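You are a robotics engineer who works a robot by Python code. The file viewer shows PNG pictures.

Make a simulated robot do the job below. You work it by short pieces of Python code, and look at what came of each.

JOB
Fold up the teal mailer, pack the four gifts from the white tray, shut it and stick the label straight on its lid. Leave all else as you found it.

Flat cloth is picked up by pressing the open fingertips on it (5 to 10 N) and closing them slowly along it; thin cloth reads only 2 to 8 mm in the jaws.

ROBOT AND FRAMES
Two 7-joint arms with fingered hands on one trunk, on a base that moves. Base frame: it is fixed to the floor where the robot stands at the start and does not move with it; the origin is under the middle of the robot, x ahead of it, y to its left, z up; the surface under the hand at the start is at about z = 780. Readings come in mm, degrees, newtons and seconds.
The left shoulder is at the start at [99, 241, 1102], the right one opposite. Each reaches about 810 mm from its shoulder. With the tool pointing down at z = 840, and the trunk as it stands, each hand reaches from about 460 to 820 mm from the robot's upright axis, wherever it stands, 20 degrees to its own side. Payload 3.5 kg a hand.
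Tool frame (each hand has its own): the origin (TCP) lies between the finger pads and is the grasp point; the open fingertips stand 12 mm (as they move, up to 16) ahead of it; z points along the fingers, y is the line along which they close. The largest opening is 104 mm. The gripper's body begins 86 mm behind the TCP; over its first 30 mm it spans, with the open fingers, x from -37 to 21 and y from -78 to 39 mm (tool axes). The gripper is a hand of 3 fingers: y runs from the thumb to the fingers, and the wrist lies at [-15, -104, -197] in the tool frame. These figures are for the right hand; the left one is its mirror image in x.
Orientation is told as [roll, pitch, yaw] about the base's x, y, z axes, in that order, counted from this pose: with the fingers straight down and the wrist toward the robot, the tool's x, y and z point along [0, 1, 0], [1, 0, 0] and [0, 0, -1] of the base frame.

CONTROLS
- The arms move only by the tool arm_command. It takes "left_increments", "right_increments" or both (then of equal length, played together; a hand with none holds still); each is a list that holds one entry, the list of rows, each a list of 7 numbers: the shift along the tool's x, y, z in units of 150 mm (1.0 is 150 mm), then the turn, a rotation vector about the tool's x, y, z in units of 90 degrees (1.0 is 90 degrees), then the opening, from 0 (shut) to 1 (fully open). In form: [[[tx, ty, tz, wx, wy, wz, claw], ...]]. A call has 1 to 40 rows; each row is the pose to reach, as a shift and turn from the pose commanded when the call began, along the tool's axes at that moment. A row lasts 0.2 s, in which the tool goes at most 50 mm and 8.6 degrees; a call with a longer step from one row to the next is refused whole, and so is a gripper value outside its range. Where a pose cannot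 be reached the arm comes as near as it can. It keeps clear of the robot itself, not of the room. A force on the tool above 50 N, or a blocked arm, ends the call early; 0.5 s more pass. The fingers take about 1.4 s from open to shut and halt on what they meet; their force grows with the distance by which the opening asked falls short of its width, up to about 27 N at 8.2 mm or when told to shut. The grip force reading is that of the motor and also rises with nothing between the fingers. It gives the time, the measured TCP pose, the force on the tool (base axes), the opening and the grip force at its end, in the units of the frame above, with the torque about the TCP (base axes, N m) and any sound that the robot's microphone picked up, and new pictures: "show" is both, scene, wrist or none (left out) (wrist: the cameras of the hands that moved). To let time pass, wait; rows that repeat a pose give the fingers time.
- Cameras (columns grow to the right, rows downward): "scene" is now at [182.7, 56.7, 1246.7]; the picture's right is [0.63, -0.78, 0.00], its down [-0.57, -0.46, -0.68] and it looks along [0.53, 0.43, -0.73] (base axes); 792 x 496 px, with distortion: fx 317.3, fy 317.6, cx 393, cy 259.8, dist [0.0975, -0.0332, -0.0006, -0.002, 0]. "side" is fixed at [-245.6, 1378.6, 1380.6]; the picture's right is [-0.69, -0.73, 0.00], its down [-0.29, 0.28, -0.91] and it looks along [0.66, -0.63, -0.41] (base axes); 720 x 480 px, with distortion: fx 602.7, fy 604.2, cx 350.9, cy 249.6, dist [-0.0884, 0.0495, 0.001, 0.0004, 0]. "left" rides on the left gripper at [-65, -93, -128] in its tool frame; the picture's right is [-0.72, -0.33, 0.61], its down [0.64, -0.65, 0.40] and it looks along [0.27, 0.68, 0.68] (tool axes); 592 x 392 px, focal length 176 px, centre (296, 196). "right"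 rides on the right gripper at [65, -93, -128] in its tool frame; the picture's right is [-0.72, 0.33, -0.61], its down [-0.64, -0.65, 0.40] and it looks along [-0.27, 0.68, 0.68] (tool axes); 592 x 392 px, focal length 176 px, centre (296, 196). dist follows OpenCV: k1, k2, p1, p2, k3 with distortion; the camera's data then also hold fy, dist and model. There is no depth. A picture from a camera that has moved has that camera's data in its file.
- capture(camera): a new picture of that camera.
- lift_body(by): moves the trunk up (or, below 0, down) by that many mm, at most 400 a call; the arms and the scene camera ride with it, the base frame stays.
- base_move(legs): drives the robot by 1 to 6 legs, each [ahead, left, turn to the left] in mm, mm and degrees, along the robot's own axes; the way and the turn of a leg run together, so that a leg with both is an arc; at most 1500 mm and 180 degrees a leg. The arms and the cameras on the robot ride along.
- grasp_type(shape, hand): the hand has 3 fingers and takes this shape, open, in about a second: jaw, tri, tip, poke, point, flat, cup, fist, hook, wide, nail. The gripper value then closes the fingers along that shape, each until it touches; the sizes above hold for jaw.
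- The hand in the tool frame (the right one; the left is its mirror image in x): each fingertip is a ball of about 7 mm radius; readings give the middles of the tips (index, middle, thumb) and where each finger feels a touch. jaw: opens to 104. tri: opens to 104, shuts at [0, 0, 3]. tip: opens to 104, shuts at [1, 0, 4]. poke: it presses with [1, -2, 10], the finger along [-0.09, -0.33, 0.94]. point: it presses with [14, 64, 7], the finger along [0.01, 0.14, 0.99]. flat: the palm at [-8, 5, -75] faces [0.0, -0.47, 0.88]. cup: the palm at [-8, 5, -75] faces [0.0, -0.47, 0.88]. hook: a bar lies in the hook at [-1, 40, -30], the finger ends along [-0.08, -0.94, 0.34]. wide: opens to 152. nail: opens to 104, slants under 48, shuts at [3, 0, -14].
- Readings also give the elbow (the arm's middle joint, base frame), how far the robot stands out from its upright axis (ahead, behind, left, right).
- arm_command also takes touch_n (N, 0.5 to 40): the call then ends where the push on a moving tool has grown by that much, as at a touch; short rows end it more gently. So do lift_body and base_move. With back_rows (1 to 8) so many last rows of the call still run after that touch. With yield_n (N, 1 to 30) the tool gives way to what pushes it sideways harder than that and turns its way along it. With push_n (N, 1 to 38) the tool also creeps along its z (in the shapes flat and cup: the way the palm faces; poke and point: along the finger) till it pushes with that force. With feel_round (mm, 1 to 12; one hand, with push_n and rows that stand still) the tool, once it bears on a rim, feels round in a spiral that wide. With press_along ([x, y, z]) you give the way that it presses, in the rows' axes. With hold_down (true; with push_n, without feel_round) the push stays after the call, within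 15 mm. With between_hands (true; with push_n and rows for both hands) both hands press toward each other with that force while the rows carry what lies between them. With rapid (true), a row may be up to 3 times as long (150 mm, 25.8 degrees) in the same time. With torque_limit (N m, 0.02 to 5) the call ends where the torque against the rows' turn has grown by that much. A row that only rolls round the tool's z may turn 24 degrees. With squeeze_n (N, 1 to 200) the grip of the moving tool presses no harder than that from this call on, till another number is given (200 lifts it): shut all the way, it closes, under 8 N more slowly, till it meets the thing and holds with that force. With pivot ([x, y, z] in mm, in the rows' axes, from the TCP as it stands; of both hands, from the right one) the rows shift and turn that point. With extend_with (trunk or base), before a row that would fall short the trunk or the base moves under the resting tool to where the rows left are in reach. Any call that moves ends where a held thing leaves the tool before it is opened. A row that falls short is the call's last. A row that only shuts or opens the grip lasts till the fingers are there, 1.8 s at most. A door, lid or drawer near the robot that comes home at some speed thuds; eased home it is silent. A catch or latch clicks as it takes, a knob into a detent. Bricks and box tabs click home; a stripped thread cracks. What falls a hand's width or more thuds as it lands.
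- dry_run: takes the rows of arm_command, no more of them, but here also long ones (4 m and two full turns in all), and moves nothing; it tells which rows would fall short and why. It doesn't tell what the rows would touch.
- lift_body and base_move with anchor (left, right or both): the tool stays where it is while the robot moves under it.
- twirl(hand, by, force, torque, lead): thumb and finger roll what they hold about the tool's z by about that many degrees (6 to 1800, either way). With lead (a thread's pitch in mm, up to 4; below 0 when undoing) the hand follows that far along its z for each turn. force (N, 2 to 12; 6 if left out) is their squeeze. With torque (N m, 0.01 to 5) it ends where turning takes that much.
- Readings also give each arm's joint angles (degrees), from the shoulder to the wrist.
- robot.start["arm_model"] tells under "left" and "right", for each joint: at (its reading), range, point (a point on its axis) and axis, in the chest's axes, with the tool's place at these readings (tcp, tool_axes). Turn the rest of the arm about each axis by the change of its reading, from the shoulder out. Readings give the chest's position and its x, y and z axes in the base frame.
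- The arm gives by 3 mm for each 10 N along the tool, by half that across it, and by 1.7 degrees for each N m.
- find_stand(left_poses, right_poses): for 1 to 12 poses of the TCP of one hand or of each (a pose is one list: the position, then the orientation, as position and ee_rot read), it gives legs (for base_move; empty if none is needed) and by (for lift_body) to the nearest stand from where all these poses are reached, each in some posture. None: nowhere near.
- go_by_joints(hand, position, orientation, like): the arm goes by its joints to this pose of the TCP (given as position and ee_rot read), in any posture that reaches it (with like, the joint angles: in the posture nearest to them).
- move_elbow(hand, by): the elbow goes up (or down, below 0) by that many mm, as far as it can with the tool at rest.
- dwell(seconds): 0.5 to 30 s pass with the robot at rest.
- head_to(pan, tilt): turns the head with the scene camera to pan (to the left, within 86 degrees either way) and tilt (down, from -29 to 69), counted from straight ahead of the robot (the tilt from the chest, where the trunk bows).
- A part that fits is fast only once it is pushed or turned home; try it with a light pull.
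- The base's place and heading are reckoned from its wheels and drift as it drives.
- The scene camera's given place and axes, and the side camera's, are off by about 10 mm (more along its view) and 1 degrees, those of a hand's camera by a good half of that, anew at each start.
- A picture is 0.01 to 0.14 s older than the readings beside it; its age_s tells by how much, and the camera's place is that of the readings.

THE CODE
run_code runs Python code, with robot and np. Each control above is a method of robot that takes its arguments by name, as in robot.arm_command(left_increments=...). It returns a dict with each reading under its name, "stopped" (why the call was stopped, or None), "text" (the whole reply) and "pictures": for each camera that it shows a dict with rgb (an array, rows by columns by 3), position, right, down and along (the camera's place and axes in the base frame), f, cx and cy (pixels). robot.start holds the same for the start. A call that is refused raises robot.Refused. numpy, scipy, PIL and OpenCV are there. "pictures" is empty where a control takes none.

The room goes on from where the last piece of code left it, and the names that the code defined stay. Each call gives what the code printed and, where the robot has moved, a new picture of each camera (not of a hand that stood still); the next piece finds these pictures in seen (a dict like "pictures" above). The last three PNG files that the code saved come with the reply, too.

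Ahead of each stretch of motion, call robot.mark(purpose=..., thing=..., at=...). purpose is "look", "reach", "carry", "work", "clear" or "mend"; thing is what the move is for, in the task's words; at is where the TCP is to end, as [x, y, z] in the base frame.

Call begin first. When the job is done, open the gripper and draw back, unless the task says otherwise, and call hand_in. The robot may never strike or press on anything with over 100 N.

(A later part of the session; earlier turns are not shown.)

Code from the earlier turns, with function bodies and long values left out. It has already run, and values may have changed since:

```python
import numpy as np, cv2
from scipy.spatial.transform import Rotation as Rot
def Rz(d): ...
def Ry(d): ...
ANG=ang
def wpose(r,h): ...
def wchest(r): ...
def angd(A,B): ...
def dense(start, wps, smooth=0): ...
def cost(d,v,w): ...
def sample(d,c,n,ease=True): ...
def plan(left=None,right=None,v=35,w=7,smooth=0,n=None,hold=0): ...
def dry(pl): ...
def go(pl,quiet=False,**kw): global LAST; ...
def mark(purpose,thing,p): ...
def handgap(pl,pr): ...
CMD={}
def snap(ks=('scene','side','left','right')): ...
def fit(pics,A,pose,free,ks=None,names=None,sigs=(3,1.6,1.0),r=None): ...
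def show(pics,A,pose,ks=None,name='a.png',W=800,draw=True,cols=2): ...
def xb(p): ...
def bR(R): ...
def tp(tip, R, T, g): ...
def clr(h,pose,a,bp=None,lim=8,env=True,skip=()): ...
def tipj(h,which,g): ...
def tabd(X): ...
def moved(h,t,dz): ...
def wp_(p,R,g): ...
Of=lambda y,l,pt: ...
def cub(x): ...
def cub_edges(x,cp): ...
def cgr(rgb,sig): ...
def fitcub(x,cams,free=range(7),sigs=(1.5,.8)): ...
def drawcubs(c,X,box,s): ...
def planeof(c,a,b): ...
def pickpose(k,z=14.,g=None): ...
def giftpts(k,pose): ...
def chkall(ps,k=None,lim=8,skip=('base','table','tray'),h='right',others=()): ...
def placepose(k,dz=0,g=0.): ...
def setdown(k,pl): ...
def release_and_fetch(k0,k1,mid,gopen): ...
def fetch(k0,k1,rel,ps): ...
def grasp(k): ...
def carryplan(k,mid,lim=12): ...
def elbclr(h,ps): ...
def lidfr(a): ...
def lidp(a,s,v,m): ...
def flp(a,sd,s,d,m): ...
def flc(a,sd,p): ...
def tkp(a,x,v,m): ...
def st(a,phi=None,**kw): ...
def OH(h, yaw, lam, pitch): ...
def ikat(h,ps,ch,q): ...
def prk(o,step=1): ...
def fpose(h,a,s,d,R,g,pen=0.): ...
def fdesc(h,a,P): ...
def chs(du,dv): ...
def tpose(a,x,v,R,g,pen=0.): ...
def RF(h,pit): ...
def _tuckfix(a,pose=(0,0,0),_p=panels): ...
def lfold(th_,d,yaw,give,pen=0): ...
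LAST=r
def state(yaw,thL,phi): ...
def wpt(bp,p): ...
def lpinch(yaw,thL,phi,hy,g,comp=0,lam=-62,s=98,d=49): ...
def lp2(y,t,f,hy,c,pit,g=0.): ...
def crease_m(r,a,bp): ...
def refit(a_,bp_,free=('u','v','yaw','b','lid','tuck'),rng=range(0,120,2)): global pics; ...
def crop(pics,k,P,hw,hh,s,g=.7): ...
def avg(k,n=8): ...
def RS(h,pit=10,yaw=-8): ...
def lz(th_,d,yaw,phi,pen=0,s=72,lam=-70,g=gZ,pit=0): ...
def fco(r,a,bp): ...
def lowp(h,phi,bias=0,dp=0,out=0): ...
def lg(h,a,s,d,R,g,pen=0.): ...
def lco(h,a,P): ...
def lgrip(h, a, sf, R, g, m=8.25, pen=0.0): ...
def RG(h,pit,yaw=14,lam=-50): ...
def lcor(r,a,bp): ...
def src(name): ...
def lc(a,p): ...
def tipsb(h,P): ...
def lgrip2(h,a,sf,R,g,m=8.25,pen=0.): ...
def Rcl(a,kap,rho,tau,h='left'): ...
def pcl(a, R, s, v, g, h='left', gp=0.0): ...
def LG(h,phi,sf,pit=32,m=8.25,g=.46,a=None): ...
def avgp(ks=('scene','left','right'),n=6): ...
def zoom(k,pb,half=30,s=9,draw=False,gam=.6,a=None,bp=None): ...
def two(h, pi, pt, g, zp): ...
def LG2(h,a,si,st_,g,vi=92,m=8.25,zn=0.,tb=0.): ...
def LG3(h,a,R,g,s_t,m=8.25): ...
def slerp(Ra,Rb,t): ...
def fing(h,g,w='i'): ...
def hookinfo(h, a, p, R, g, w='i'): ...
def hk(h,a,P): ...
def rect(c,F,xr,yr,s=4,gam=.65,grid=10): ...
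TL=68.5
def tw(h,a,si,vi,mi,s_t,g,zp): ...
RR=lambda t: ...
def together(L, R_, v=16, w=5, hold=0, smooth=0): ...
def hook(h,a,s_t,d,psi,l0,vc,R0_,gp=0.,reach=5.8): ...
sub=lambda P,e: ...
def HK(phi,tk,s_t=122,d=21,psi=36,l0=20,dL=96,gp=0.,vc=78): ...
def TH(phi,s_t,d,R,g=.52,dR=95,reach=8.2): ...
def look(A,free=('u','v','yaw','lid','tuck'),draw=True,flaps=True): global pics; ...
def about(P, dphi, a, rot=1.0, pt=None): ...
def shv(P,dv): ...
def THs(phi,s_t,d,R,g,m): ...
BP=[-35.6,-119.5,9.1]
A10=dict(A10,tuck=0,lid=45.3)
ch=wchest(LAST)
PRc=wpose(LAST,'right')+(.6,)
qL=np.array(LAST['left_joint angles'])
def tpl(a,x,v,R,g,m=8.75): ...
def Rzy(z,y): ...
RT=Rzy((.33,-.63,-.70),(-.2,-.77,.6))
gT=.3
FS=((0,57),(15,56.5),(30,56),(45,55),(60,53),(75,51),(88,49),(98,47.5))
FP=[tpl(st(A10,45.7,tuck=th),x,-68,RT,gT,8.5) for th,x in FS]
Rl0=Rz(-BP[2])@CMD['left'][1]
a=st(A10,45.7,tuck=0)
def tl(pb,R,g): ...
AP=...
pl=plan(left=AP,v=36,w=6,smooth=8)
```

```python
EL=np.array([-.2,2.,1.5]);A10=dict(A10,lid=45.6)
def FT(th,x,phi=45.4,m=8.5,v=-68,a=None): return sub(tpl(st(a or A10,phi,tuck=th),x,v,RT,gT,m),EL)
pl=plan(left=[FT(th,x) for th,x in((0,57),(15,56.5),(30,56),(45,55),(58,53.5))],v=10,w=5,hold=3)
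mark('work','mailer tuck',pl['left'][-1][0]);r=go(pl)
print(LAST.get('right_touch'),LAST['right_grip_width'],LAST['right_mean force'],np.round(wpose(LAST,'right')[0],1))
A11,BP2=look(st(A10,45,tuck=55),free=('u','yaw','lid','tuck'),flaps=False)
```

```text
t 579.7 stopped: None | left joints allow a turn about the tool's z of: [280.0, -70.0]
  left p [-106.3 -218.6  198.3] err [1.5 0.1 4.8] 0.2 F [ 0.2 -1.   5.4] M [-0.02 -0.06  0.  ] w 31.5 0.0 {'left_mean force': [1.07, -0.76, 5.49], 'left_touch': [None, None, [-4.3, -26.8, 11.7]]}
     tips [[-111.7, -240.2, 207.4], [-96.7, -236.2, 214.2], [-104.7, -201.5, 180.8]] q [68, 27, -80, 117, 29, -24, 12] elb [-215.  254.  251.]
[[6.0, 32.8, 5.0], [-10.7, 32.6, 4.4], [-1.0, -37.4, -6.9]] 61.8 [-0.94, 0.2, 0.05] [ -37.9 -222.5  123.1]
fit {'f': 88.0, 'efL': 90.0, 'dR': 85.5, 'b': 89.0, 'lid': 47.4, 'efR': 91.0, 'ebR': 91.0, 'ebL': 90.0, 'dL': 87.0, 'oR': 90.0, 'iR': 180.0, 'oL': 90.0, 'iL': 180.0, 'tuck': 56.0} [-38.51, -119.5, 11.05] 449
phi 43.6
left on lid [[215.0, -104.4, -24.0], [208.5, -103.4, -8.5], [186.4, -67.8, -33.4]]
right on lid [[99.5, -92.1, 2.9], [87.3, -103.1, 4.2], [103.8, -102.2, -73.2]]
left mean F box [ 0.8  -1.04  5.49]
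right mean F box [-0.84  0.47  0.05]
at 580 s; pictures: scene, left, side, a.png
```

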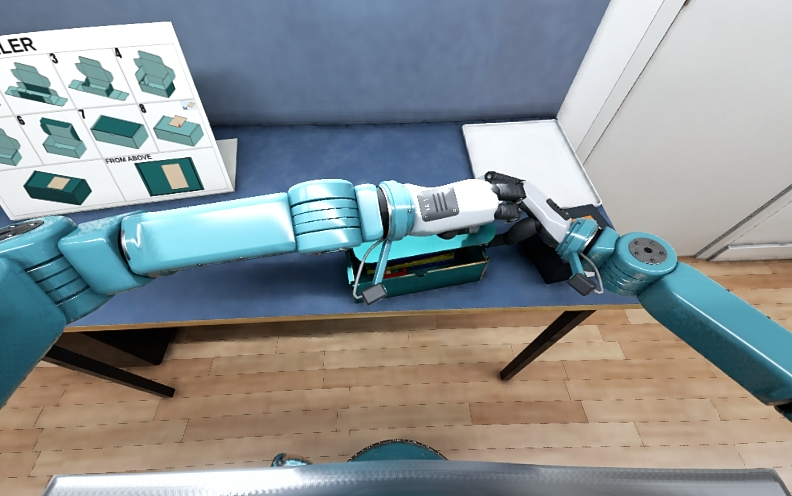

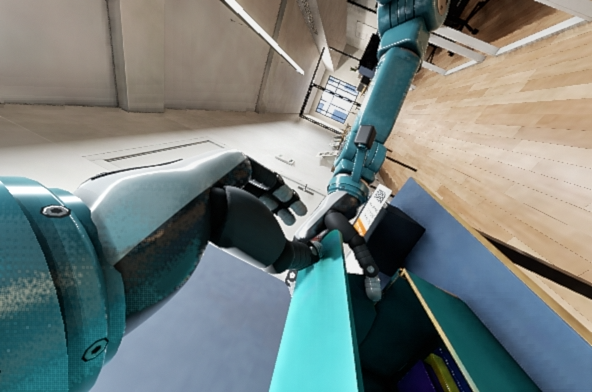

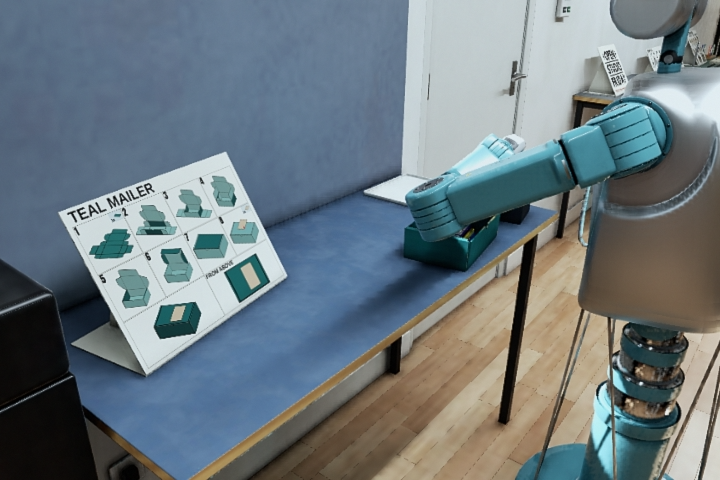

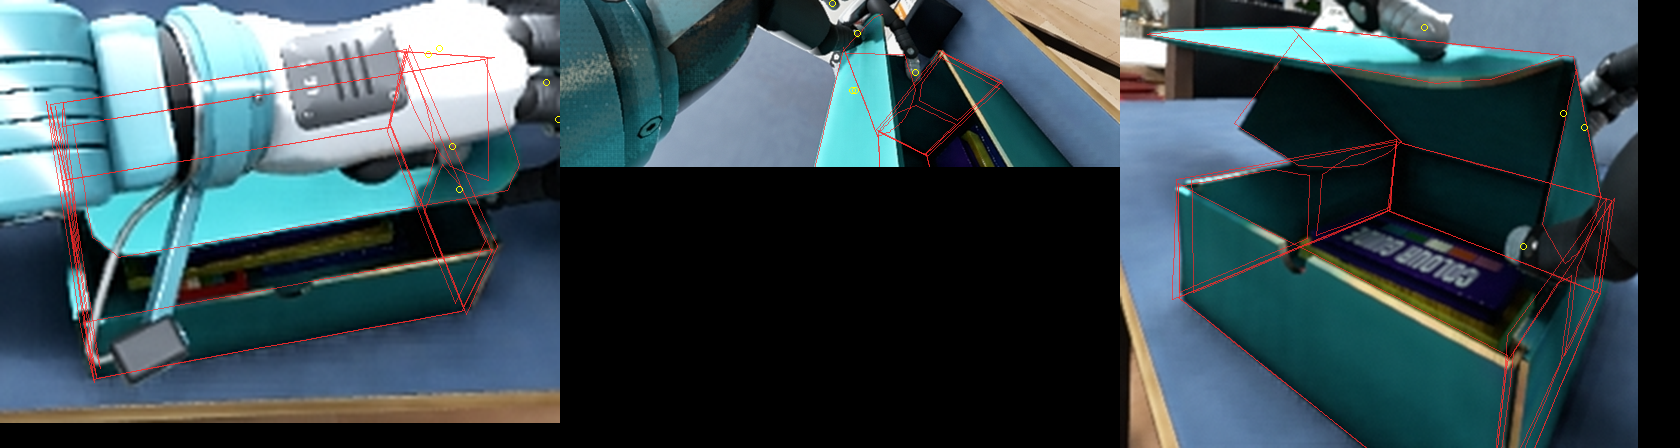

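```python
BP=[-37.5,-118.5,10.4]
def FT(th,x,phi,v,m=11.,F=4.5,a=None):
    a_=st(a or A10,phi,tuck=th);return sub(tpl(a_,x,v,RT,gT,m-.55*F),EL)
print(np.round(FT(56,48.6,43.6,-68,12.3,5.5)[0]-CMD['left'][0],1))
W=[FT(70,51,43.8,-71),FT(82,52,44,-74),FT(92,52,44.2,-77),FT(101,52,44.4,-79)]
print([handgap(P,PRc) for P in W])
pl=plan(left=W,v=9,w=5,hold=3)
mark('work','mailer tuck',pl['left'][-1][0]);r=go(pl)
print(LAST.get('right_touch'),LAST['right_grip_width'],LAST['right_mean force'],np.round(wpose(LAST,'right')[0],1))
A11,BP2=look(st(A10,44.5,tuck=99),free=('u','yaw','lid','tuck'),flaps=False)
```

```text
[ 1.6 -0.4 -1.3]
[(47.5, 'finger', 'thumbbase'), (37.9, 'finger', 'thumbbase'), (29.9, 'finger', 'thumbbase'), (23.8, 'finger', 'thumbbase')]
t 581.7 stopped: None | left joints allow a turn about the tool's z of: [280.0, -60.0]
  left p [ -89.3 -226.2  156.6] err [0.  0.9 0.3] 0.5 F [-2.6  1.3  2. ] M [0.07 0.05 0.08] w 31.6 0.0 {'left_mean force': [-2.76, 0.54, 2.23], 'left_touch': [None, None, [4.2, -27.0, 12.4]]}
     tips [[-94.2, -247.9, 165.7], [-79.3, -243.7, 172.3], [-87.5, -208.7, 139.3]] q [65, 24, -81, 109, 26, -19, 11] elb [-223.  242.  230.]
[[4.7, 33.1, 4.4], [-11.1, 34.1, 4.1], [1.2, -36.3, -8.6]] 60.9 [3.02, 0.58, 0.24] [ -36.2 -221.8  126. ]
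fit {'f': 88.0, 'efL': 90.0, 'dR': 85.5, 'b': 89.0, 'lid': 45.9, 'efR': 91.0, 'ebR': 91.0, 'ebL': 90.0, 'dL': 87.0, 'oR': 90.0, 'iR': 180.0, 'oL': 90.0, 'iL': 180.0, 'tuck': 105.6} [-37.95, -118.5, 10.53] 361
phi 45.1
left on lid [[173.5, -116.9, -47.7], [167.3, -115.5, -32.1], [145.0, -79.6, -56.6]]
right on lid [[99.3, -93.9, 5.8], [86.8, -104.6, 6.0], [104.7, -100.0, -69.4]]
left mean F box [-2.49  1.3   2.23]
right mean F box [ 3.06 -0.3   0.24]
at 582 s; pictures: scene, left, side, a.png
```

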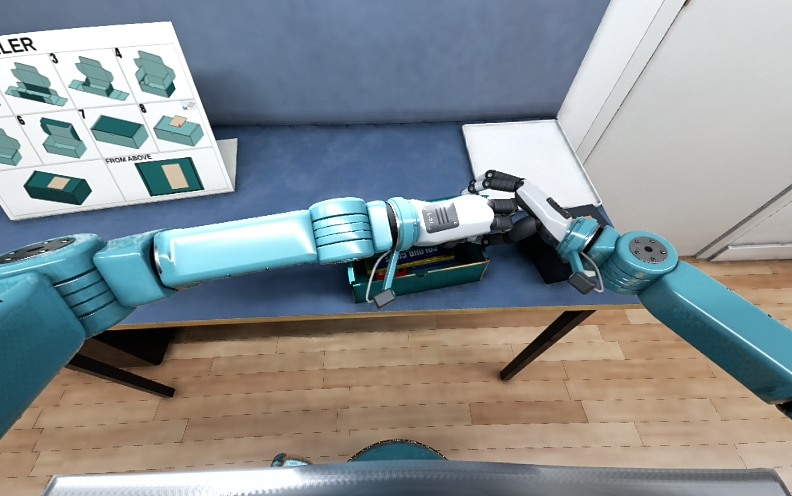

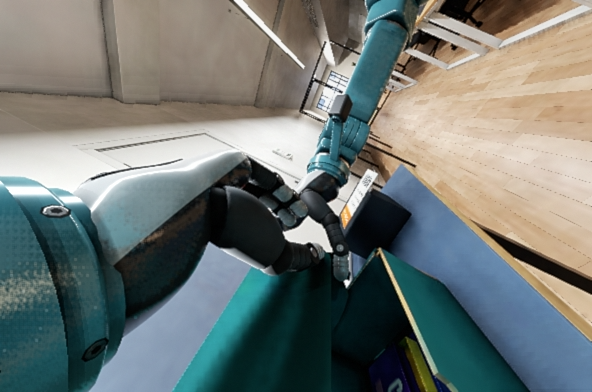

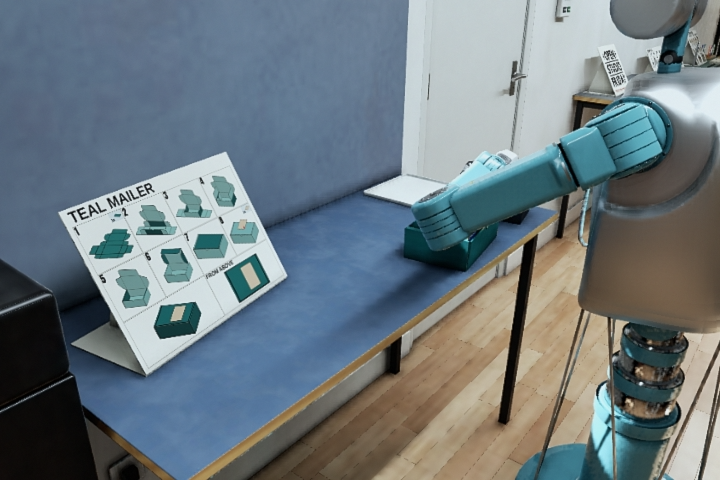

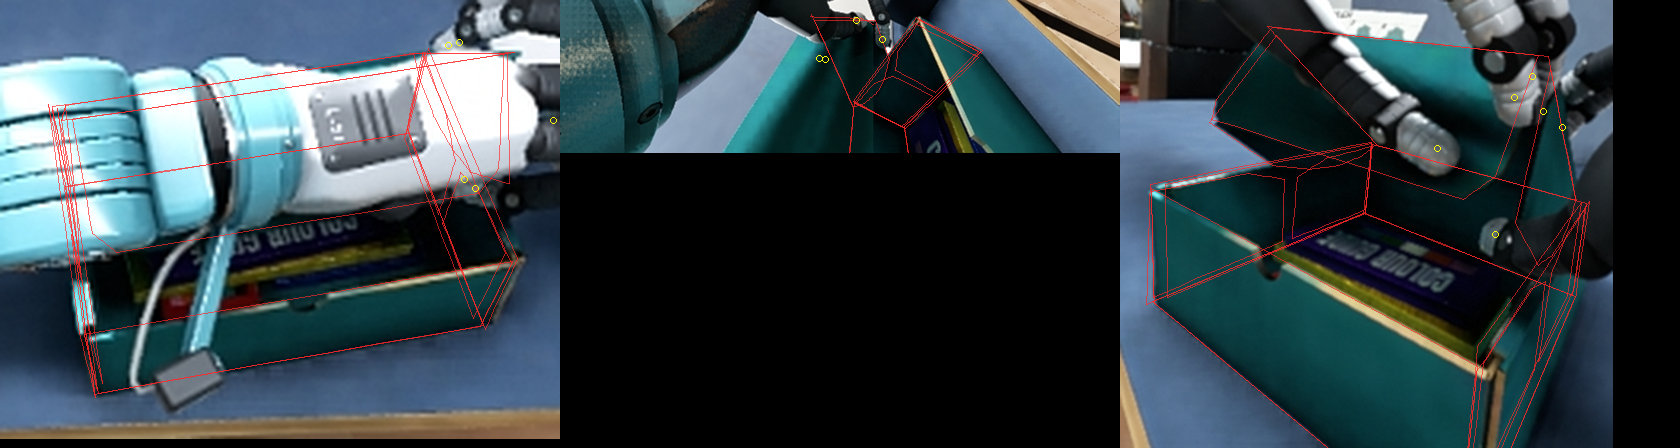

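```python
BP=[-37.9,-118.5,10.5];A11=dict(A11,tuck=104.5,lid=45.9)
Rr0=Rz(-BP[2])@CMD['right'][1];ERr=wpose(LAST,'right')[0]-CMD['right'][0];ELl=wpose(LAST,'left')[0]-CMD['left'][0];print(ERr,ELl)
def RF(phi,s,v,R,g,m=6.,a=None):
    a_=st(a or A11,phi);P=tp(lidp(a_,s,v,m),R,tipj('right','i',g),g);ms=[lc(a_,t)[2] for t in tipsb('right',P)[:2]]
    return (P[0]+Rz(BP[2])@lidfr(a_)[2]*(min(ms)-m),P[1],g)
def LT(phi,x,th=104.5,m=11.2,v=-80,a=None,k=.5): return tpl(st(a or A11,phi,tuck=th),x,v,Ry(-(45.1-phi)*k)@RT,gT,m)
print('now',np.round(LT(45.1,55.6,v=-79.6)[0]-wpose(LAST,'left')[0],1),np.round(RF(45.1,99.3,-93.9,Rr0,.585,5.8)[0]-wpose(LAST,'right')[0],1))
a=st(A11,45);S45=lidfr(a)[1]
Ra=Rot.from_rotvec(S45*np.radians(-18)).as_matrix()@Rr0
if lc(a,tipsb('right',RF(45,99,-93,Ra,.68))[2])[1]>-100:Ra=Rot.from_rotvec(S45*np.radians(18)).as_matrix()@Rr0
Rb=Rzy((.05,.70,-.71),(.66,.53,.53));Rc=Rzy((0,.6,-.8),(.7,.57,.43))
SQ=((45,99.3,-93.9,Rr0,.68,54),(44.5,99.5,-93,Ra,.68,52.5),(40,101,-91,slerp(Ra,Rb,.45),.68,51),(34,103,-89.5,slerp(Ra,Rb,.8),.68,49),(29,104,-88,Rb,.68,47.5),(22.5,106,-88,Rb,.68,46.5))
Rs=[RF(f,s,v,R,g_) for f,s,v,R,g_,x in SQ];Ls=[LT(f,x) for f,s,v,R,g_,x in SQ]
for q_,P,Q in zip(SQ,Ls,Rs):
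    a=st(A11,q_[0]);print(q_[0],[np.round(lc(a,t)).tolist() for t in tipsb('right',Q)],np.round(xb(tipsb('right',Q)[2])),clr('right',Q,a,lim=6),clr('left',P,a,lim=6),handgap(P,Q),'tip',np.round(tkp(a,TL,0,1.25),1))
prk(ikat('right',Rs+[RF(0,110,-85,Rc,.68)],wchest(LAST),np.array(LAST['right_joint angles'])))
pl=together([sub(P,ELl) for P in Ls[:5]],[sub(P,ERr*.7) for P in Rs[:5]],v=9,w=5,hold=3);r=dry(pl)
```

```text
[ 0.00450203 -0.78824158  3.01865662] [0.00226362 0.94277628 0.2519575 ]
now [-1.2  0.2 -0.9] [ 1.8 -0.4 -0.2]
45 [[99.0, -94.0, 7.0], [86.0, -105.0, 6.0], [103.0, -103.0, -79.0]] [ -52. -103.   94.] {'finger/lid': -2.2, 'thumb/dR': 0.3, 'finger/dR': -1.7} {'thumb/tuck': 3.0} (26.4, 'finger', 'thumbbase') tip [-63.9   0.  123.5]
44.5 [[100.0, -93.0, 6.0], [86.0, -103.0, 9.0], [104.0, -128.0, -72.0]] [ -48. -128.   98.] {'finger/lid': -2.4, 'finger/dR': 1.1} {'thumb/tuck': 3.0} (37.5, 'finger', 'thumbbase') tip [-64.3   0.  122.2]
40 [[101.0, -91.0, 6.0], [87.0, -100.0, 8.0], [111.0, -132.0, -69.0]] [ -52. -132.   95.] {'finger/lid': -2.4, 'finger/dR': 2.1} {'thumb/tuck': 3.0} (38.6, 'finger', 'thumbbase') tip [-67.4   0.  111. ]
34 [[103.0, -89.0, 6.0], [88.0, -98.0, 7.0], [120.0, -135.0, -65.0]] [ -58. -135.   89.] {'finger/lid': -2.5, 'finger/dR': 2.9} {'thumb/tuck': 3.0} (37.3, 'finger', 'thumbbase') tip [-70.3   0.   95.7]
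29 [[104.0, -88.0, 7.0], [89.0, -96.0, 6.0], [126.0, -136.0, -62.0]] [ -63. -136.   84.] {'finger/lid': -2.2, 'finger/dR': 4.2} {'thumb/tuck': 3.0} (35.7, 'finger', 'thumbbase') tip [-71.4   0.   82.7]
22.5 [[106.0, -88.0, 8.0], [91.0, -96.0, 6.0], [135.0, -136.0, -57.0]] [ -70. -136.   76.] {'finger/lid': -2.2, 'finger/dR': 4.2} {'thumb/front': 4.4, 'thumb/tuck': 3.0} (30.0, 'finger', 'thumb') tip [-71.1   0.   65.8]
0 [21, 47, -33, 105, 133, -17, -54] 0.0 elb [-398, -546, 181] wr [-154, -412, 152] 36 label
1 [35, 52, -41, 100, 125, -31, -48] 0.0 elb [-356, -562, 217] wr [-108, -434, 194] 72 disp
2 [37, 50, -41, 96, 127, -39, -51] 0.0 elb [-347, -556, 217] wr [-94, -440, 194] 70 disp
3 [39, 49, -41, 93, 128, -45, -53] 0.0 elb [-342, -553, 216] wr [-85, -445, 190] 66 disp
4 [39, 48, -42, 91, 129, -48, -54] 0.0 elb [-339, -550, 214] wr [-81, -446, 185] 61 disp
5 [37, 49, -41, 91, 129, -47, -56] 0.0 elb [-345, -551, 212] wr [-87, -448, 177] 53 disp
6 [39, 52, -47, 96, 120, -43, -47] 0.0 elb [-348, -562, 224] wr [-102, -437, 179] 56 disp
DRY 14 rows: every row is in reach
left fingertips at the last pose, as now bent (base frame): [[503.0, 118.0, 908.0], [517.0, 123.0, 917.0], [509.0, 159.0, 884.0]]
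right fingertips at the last pose, as now bent (base frame): [[572.0, 167.0, 908.0], [586.0, 164.0, 901.0], [537.0, 114.0, 866.0]]
at 582 s; pictures: scene, side
```

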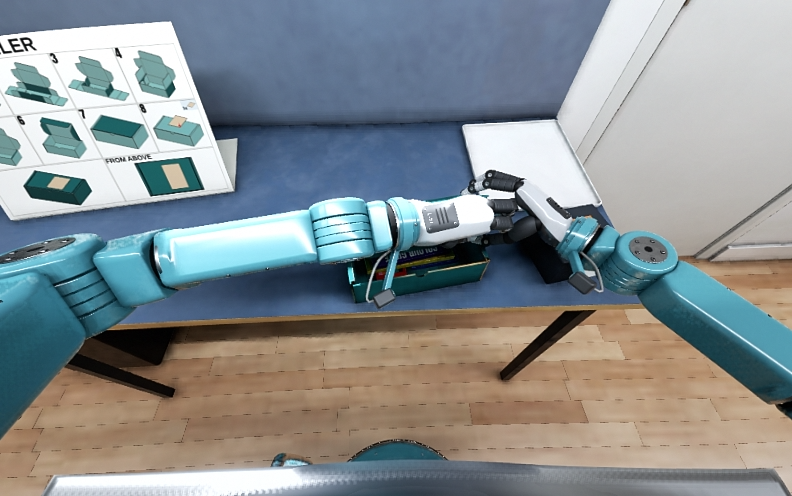

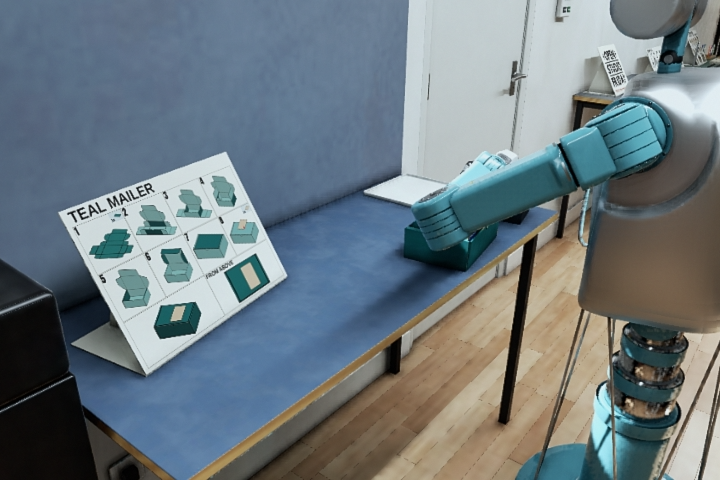

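```python
mark('work','mailer lid',pl['left'][-1][0]);r=go(pl)
A12,BP2=look(st(A11,29,tuck=103),free=('u','yaw','f','lid','tuck'),flaps=False)
print('tip',np.round(tkp(A12,TL,0,1.25),1))
```

```text
t 585.0 stopped: None | left joints allow a turn about the tool's z of: [110.0, -50.0] / right joints allow a turn about the tool's z of: [20.0, -130.0]
  left p [-102.7 -228.3  120.1] err [-0.4  1.2 -0.1] 0.4 F [-3.5 -1.2  0.2] M [-0.    0.08  0.06] w 31.2 0.0 {'left_mean force': [-3.63, -1.15, -0.34], 'left_touch': [None, None, [6.3, -25.3, 11.1]]}
     tips [[-108.7, -250.2, 127.9], [-94.8, -246.1, 136.7], [-98.2, -210.1, 105.0]] q [55, 23, -79, 109, 14, -18, 6] elb [-252.  237.  192.]
  right p [ -51.5 -238.3  110.4] err [-0.9 -0.8  3.4] 0.4 F [3.9 0.2 3.3] M [ 0.1  -0.07 -0.09] w 69.3 0.0 {'right_mean force': [3.56, 0.34, 2.81], 'right_touch': [[5.0, 36.7, 5.8], [-11.2, 37.1, 6.3], None]}
     tips [[-33.0, -207.7, 133.3], [-19.5, -213.6, 126.1], [-76.7, -261.8, 86.4]] q [40, 50, -44, 91, 131, -46, -55] elb [-337. -552.  220.]
fit {'f': 87.9, 'efL': 90.0, 'dR': 85.5, 'b': 89.0, 'lid': 62.5, 'efR': 91.0, 'ebR': 91.0, 'ebL': 90.0, 'dL': 87.0, 'oR': 90.0, 'iR': 180.0, 'oL': 90.0, 'iL': 180.0, 'tuck': 104.2} [-37.73, -118.5, 10.9] 367
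phi 28.5
left on lid [[175.6, -115.9, -36.8], [167.1, -114.5, -22.3], [148.9, -78.5, -48.5]]
right on lid [[105.8, -88.5, 7.2], [91.7, -96.8, 6.7], [130.1, -133.3, -59.4]]
left mean F box [-3.81 -0.05 -0.34]
right mean F box [ 3.51 -0.71  2.81]
tip [-71.8   0.   81.5]
at 585 s; pictures: scene, right, left, side, a.png
```

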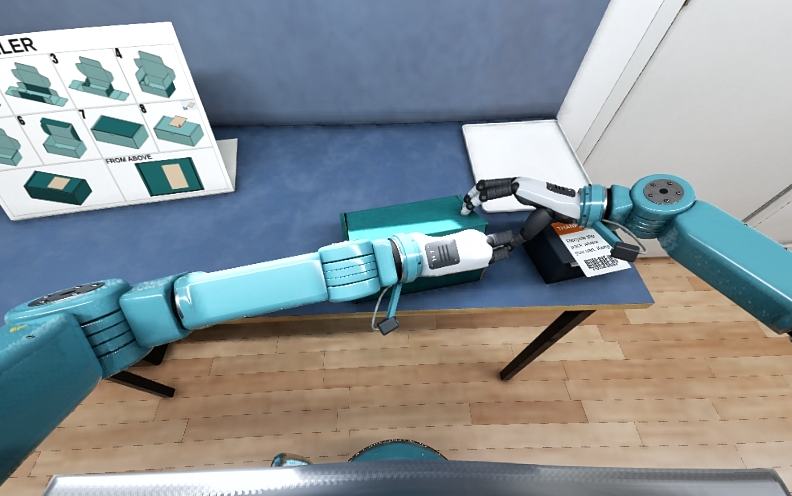

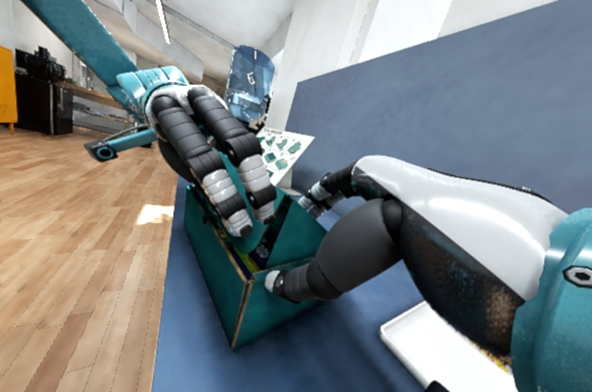

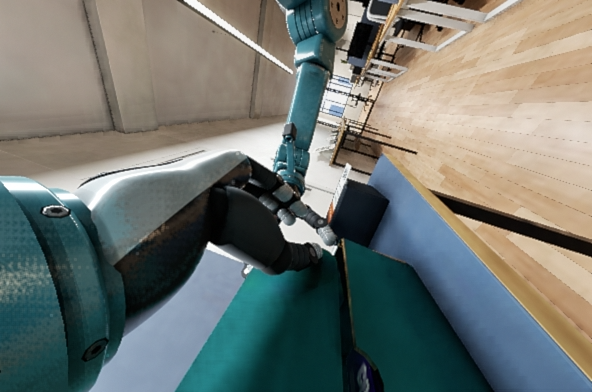

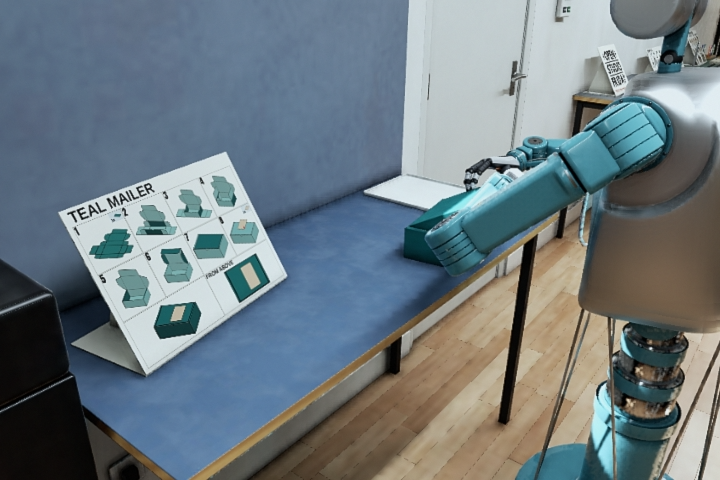

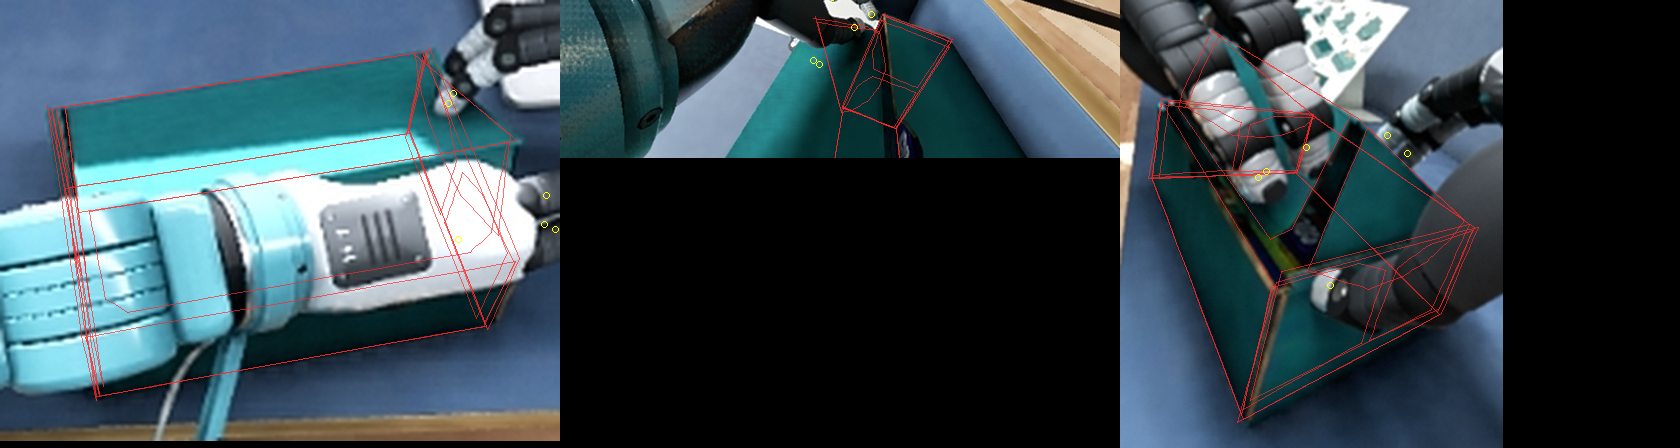

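```python
pl=together([sub(LT(25.5,47),ELl),sub(Ls[5],ELl)],[sub(RF(25.5,105,-88,Rb,.68),ERr*.7),sub(Rs[5],ERr*.7)],v=7,w=4,hold=2)
mark('work','mailer lid',pl['left'][-1][0]);r=go(pl)
A12,BP2=look(st(A11,22,tuck=103),free=('u','yaw','f','lid','tuck'),flaps=False)
print('tip',np.round(tkp(A12,TL,0,1.25),1))
```

```text
t 586.7 stopped: None | left joints allow a turn about the tool's z of: [100.0, -50.0] / right joints allow a turn about the tool's z of: [20.0, -130.0]
  left p [-107.1 -230.6  103.7] err [-1.9 -0.5  0.5] 0.6 F [-2.9 -0.7 -0.4] M [-0.03  0.05  0.02] w 31.2 0.2 {'left_mean force': [-2.64, -1.12, -0.39], 'left_touch': [None, None, [5.9, -24.9, 11.7]]}
     tips [[-113.6, -252.6, 110.9], [-100.2, -248.6, 120.4], [-102.1, -213.4, 88.9]] q [52, 23, -79, 107, 10, -16, 3] elb [-258.  235.  185.]
  right p [ -57.2 -238.4  100.9] err [0.3 0.4 1.9] 0.4 F [2.2 0.1 3.1] M [ 0.03 -0.06 -0.05] w 69.8 0.1 {'right_mean force': [2.64, 0.25, 2.47], 'right_touch': [[5.1, 37.2, 8.0], [-11.7, 40.4, 7.9], None]}
     tips [[-38.0, -208.2, 123.1], [-23.8, -212.4, 116.8], [-82.5, -261.8, 76.9]] q [38, 50, -44, 92, 131, -46, -56] elb [-344. -552.  219.]
fit {'f': 87.7, 'efL': 90.0, 'dR': 85.5, 'b': 89.0, 'lid': 69.4, 'efR': 91.0, 'ebR': 91.0, 'ebL': 90.0, 'dL': 87.0, 'oR': 90.0, 'iR': 180.0, 'oL': 90.0, 'iL': 180.0, 'tuck': 107.2} [-36.49, -118.5, 11.3] 289
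phi 21.6
left on lid [[179.3, -116.4, -34.0], [169.8, -115.1, -20.0], [153.5, -80.2, -47.5]]
right on lid [[106.8, -87.7, 7.9], [92.3, -94.5, 6.8], [140.1, -131.6, -55.1]]
left mean F box [-2.85 -0.29 -0.39]
right mean F box [ 2.6  -0.55  2.47]
tip [-67.7   0.   63.1]
at 587 s; pictures: scene, right, left, side, a.png
```

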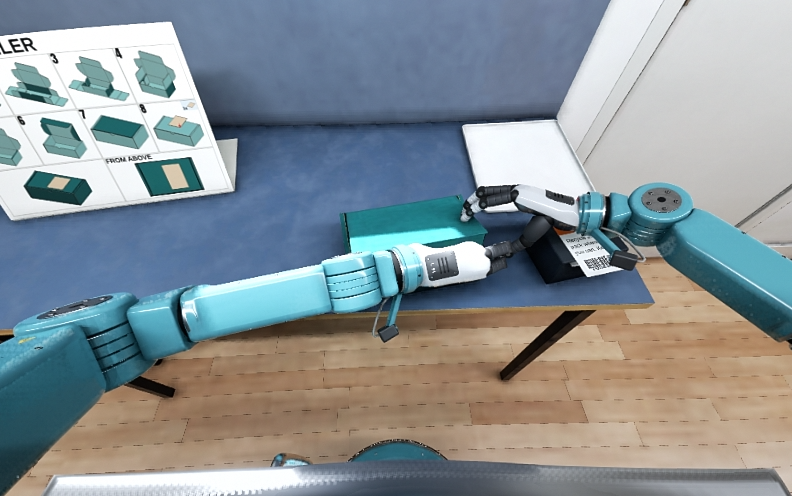

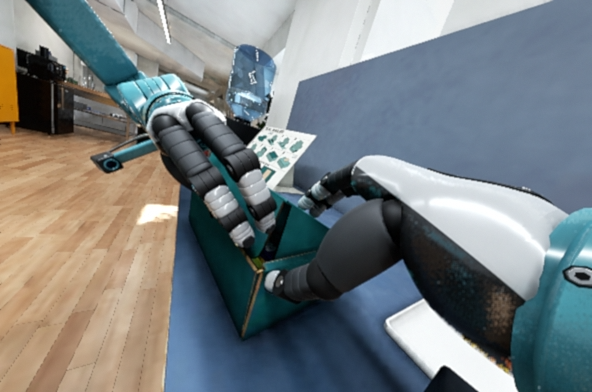

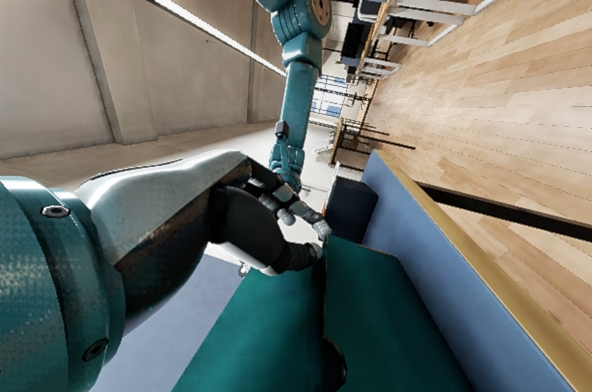

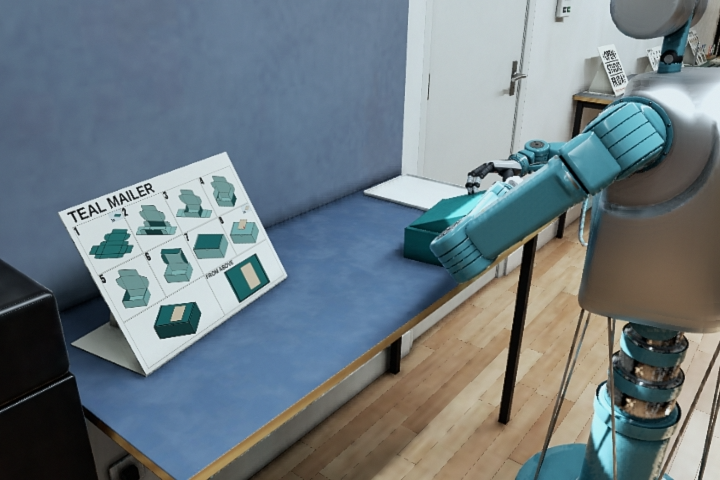

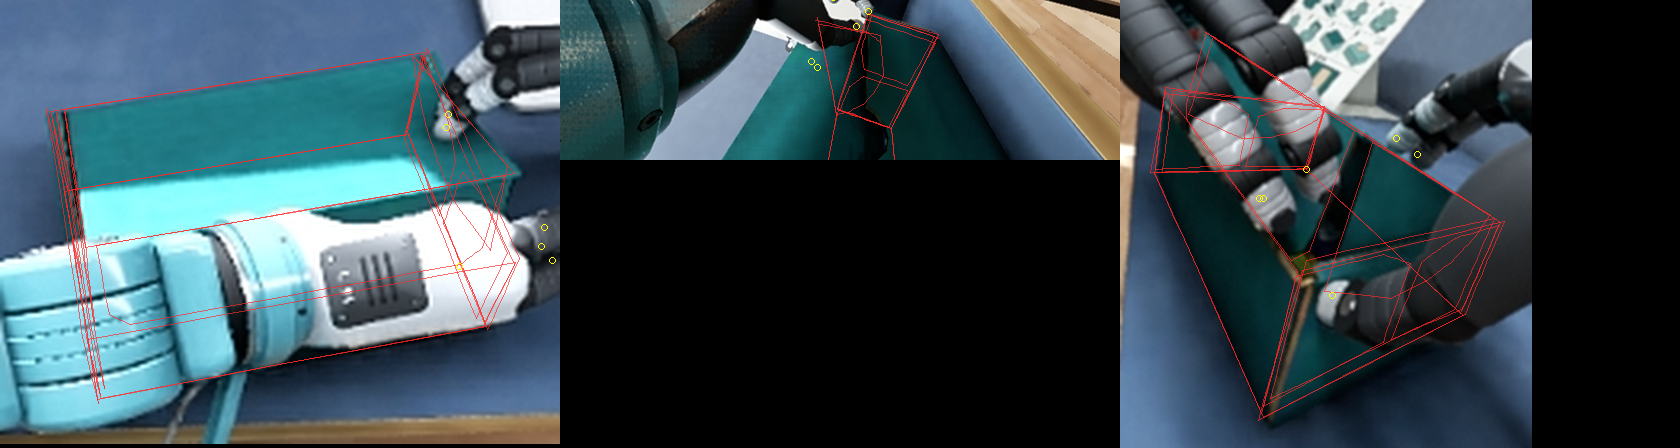

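```python
BP=[-37.3,-118.5,11.0];Rl=Rz(-BP[2])@CMD['left'][1];t0=xb(tipsb('left',CMD['left'])[2]);print(np.round(t0,1))
Ls=[tl(t0+[-9,0,5],Rl,gT),tl(t0+[-16,6,28],Rl,gT),tl(t0+[-5,70,62],slerp(Rl,RT,.5),gT),tl(np.array([-20,85,155.]),RT,gT),tl(np.array([0,150,150.]),RT,gT)]
ER2=np.array([0,0,2.])
Rs=[sub(RF(f,s,v,slerp(Rb,Rc,t),.68),ER2) for f,s,v,t in((21.5,106,-88,0),(17,106,-88,.25),(11,106,-87.5,.6),(6,106,-87,.85),(-.3,106,-87,1))]
for f,P,Q in zip((21.5,17,11,6,0),Ls,Rs):
    a=st(A11,f,tuck=95);print(f,np.round(xb(tipsb('right',Q)[2])),clr('right',Q,a,lim=8),clr('left',P,a,lim=8),handgap(P,Q))
Ls[3]=tl(np.array([-45,60,158.]),slerp(Rl,RT,.75),gT);Ls[2]=tl(t0+[-10,60,60],slerp(Rl,RT,.4),gT)
pl=together(Ls,Rs,v=14,w=5,hold=0)
# the left hand flies free: give it its own even pace
n=14;pl={'left':plan(left=Ls,n=n,v=30,smooth=8)['left'],'right':plan(right=Rs[1:],n=n-2,v=8)['right']}
pl['left']=[Ls[0]]+pl['left'][0:] if False else pl['left']
pl['left']=[tl(t0+[-4,0,1.5],Rl,gT),tl(t0+[-10,1,8],Rl,gT)]+sample(*(lambda d:(d,cost(d,30,7)))(dense(tl(t0+[-10,1,8],Rl,gT),Ls[1:],8)),10)
pl['right']=[CMD['right']]+sample(*(lambda d:(d,cost(d,8,7)))(dense(CMD['right'],Rs[1:],0)),11)
for h in pl:pl[h]+= [pl[h][-1]]*3
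r=dry(pl)
if 'every row is in reach' in r['text']:
    mark('work','mailer lid',pl['right'][-1][0]);r=go(pl)
    pics=snap();A13,BP2=fit(pics,st(A11,0,tuck=90),BP,['u','v','yaw','f','b','lid'],names=['front','back','lid','oL','oR'],sigs=(3,1.6,1.));print('phi',180-A13['b']-A13['lid']);lcor(LAST,A13,BP2);show(pics,A13,BP2,draw=False)
    print(np.round(np.array(LAST['right_mean force'])@Rz(ANG+BP[2]),2))
```

```text
[-79.4 -80.1  88.8]
21.5 [ -70. -136.   72.] {'finger/lid': -4.1, 'finger/dR': 3.5} {'thumb/tuck': 7.1} (37.7, 'finger', 'thumbbase')
17 [ -74. -137.   68.] {'finger/lid': -4.1, 'finger/dR': 3.2} {} (55.3, 'finger', 'thumbbase')
11 [ -79. -138.   63.] {'finger/lid': -4.2, 'finger/dR': 3.3} {} (84.3, 'finger', 'finger')
6 [ -82. -139.   58.] {'finger/lid': -4.2, 'finger/dR': 3.5} {} (143.8, 'finger', 'finger')
0 [ -85. -140.   49.] {'finger/lid': -4.7, 'finger/dR': 3.1, 'finger/iR': 7.2} {} (204.4, 'finger', 'finger')
DRY 15 rows: every row is in reach
left fingertips at the last pose, as now bent (base frame): [[513.0, 361.0, 955.0], [528.0, 367.0, 961.0], [516.0, 400.0, 930.0]]
right fingertips at the last pose, as now bent (base frame): [[557.0, 165.0, 867.0], [571.0, 161.0, 861.0], [517.0, 100.0, 832.0]]
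t 589.9 stopped: None | left joints allow a turn about the tool's z of: [240.0, -20.0] / right joints allow a turn about the tool's z of: [20.0, -140.0]
  left p [-67.1  13.4 166.3] err [1.1 1.9 0.5] 0.1 F [-0.6 -0.2 -0.6] M [-0.04  0.02  0.01] w 30.6 0.0 {'left_mean force': [-0.11, 0.07, -0.05]}
     tips [[-71.8, -8.4, 175.3], [-57.0, -3.9, 182.1], [-65.1, 30.1, 150.2]] q [98, 62, -118, 115, 30, 20, 18] elb [-295.  399.  374.]
  right p [ -69.1 -245.3   71.8] err [-0.7 -1.8  2.3] 0.4 F [ 0.2 -1.4  6. ] M [ 0.18 -0.18 -0.04] w 68.0 0.1 {'right_mean force': [-0.14, -0.94, 5.77], 'right_touch': [None, [-14.5, 41.8, 11.6], None]}
     tips [[-49.1, -212.3, 88.6], [-35.8, -218.3, 81.4], [-95.3, -271.9, 52.5]] q [42, 53, -51, 94, 124, -43, -50] elb [-341. -565.  231.]
fit {'f': 88.0, 'efL': 90.0, 'dR': 85.5, 'b': 91.1, 'lid': 91.1, 'efR': 91.0, 'ebR': 91.0, 'ebL': 90.0, 'dL': 87.0, 'oR': 90.0, 'iR': 180.0, 'oL': 90.0, 'iL': 180.0, 'tuck': 90.0} [-37.43, -119.75, 10.48] 895
phi -2.1999999999999886
left on lid [[84.2, 115.8, 102.1], [68.6, 117.4, 108.3], [71.7, 152.4, 76.5]]
right on lid [[102.3, -88.9, 16.1], [90.6, -97.2, 8.4], [160.0, -139.1, -17.8]]
[-0.41 -0.86  5.77]
at 590 s; pictures: scene, right, left, side, a.png
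```

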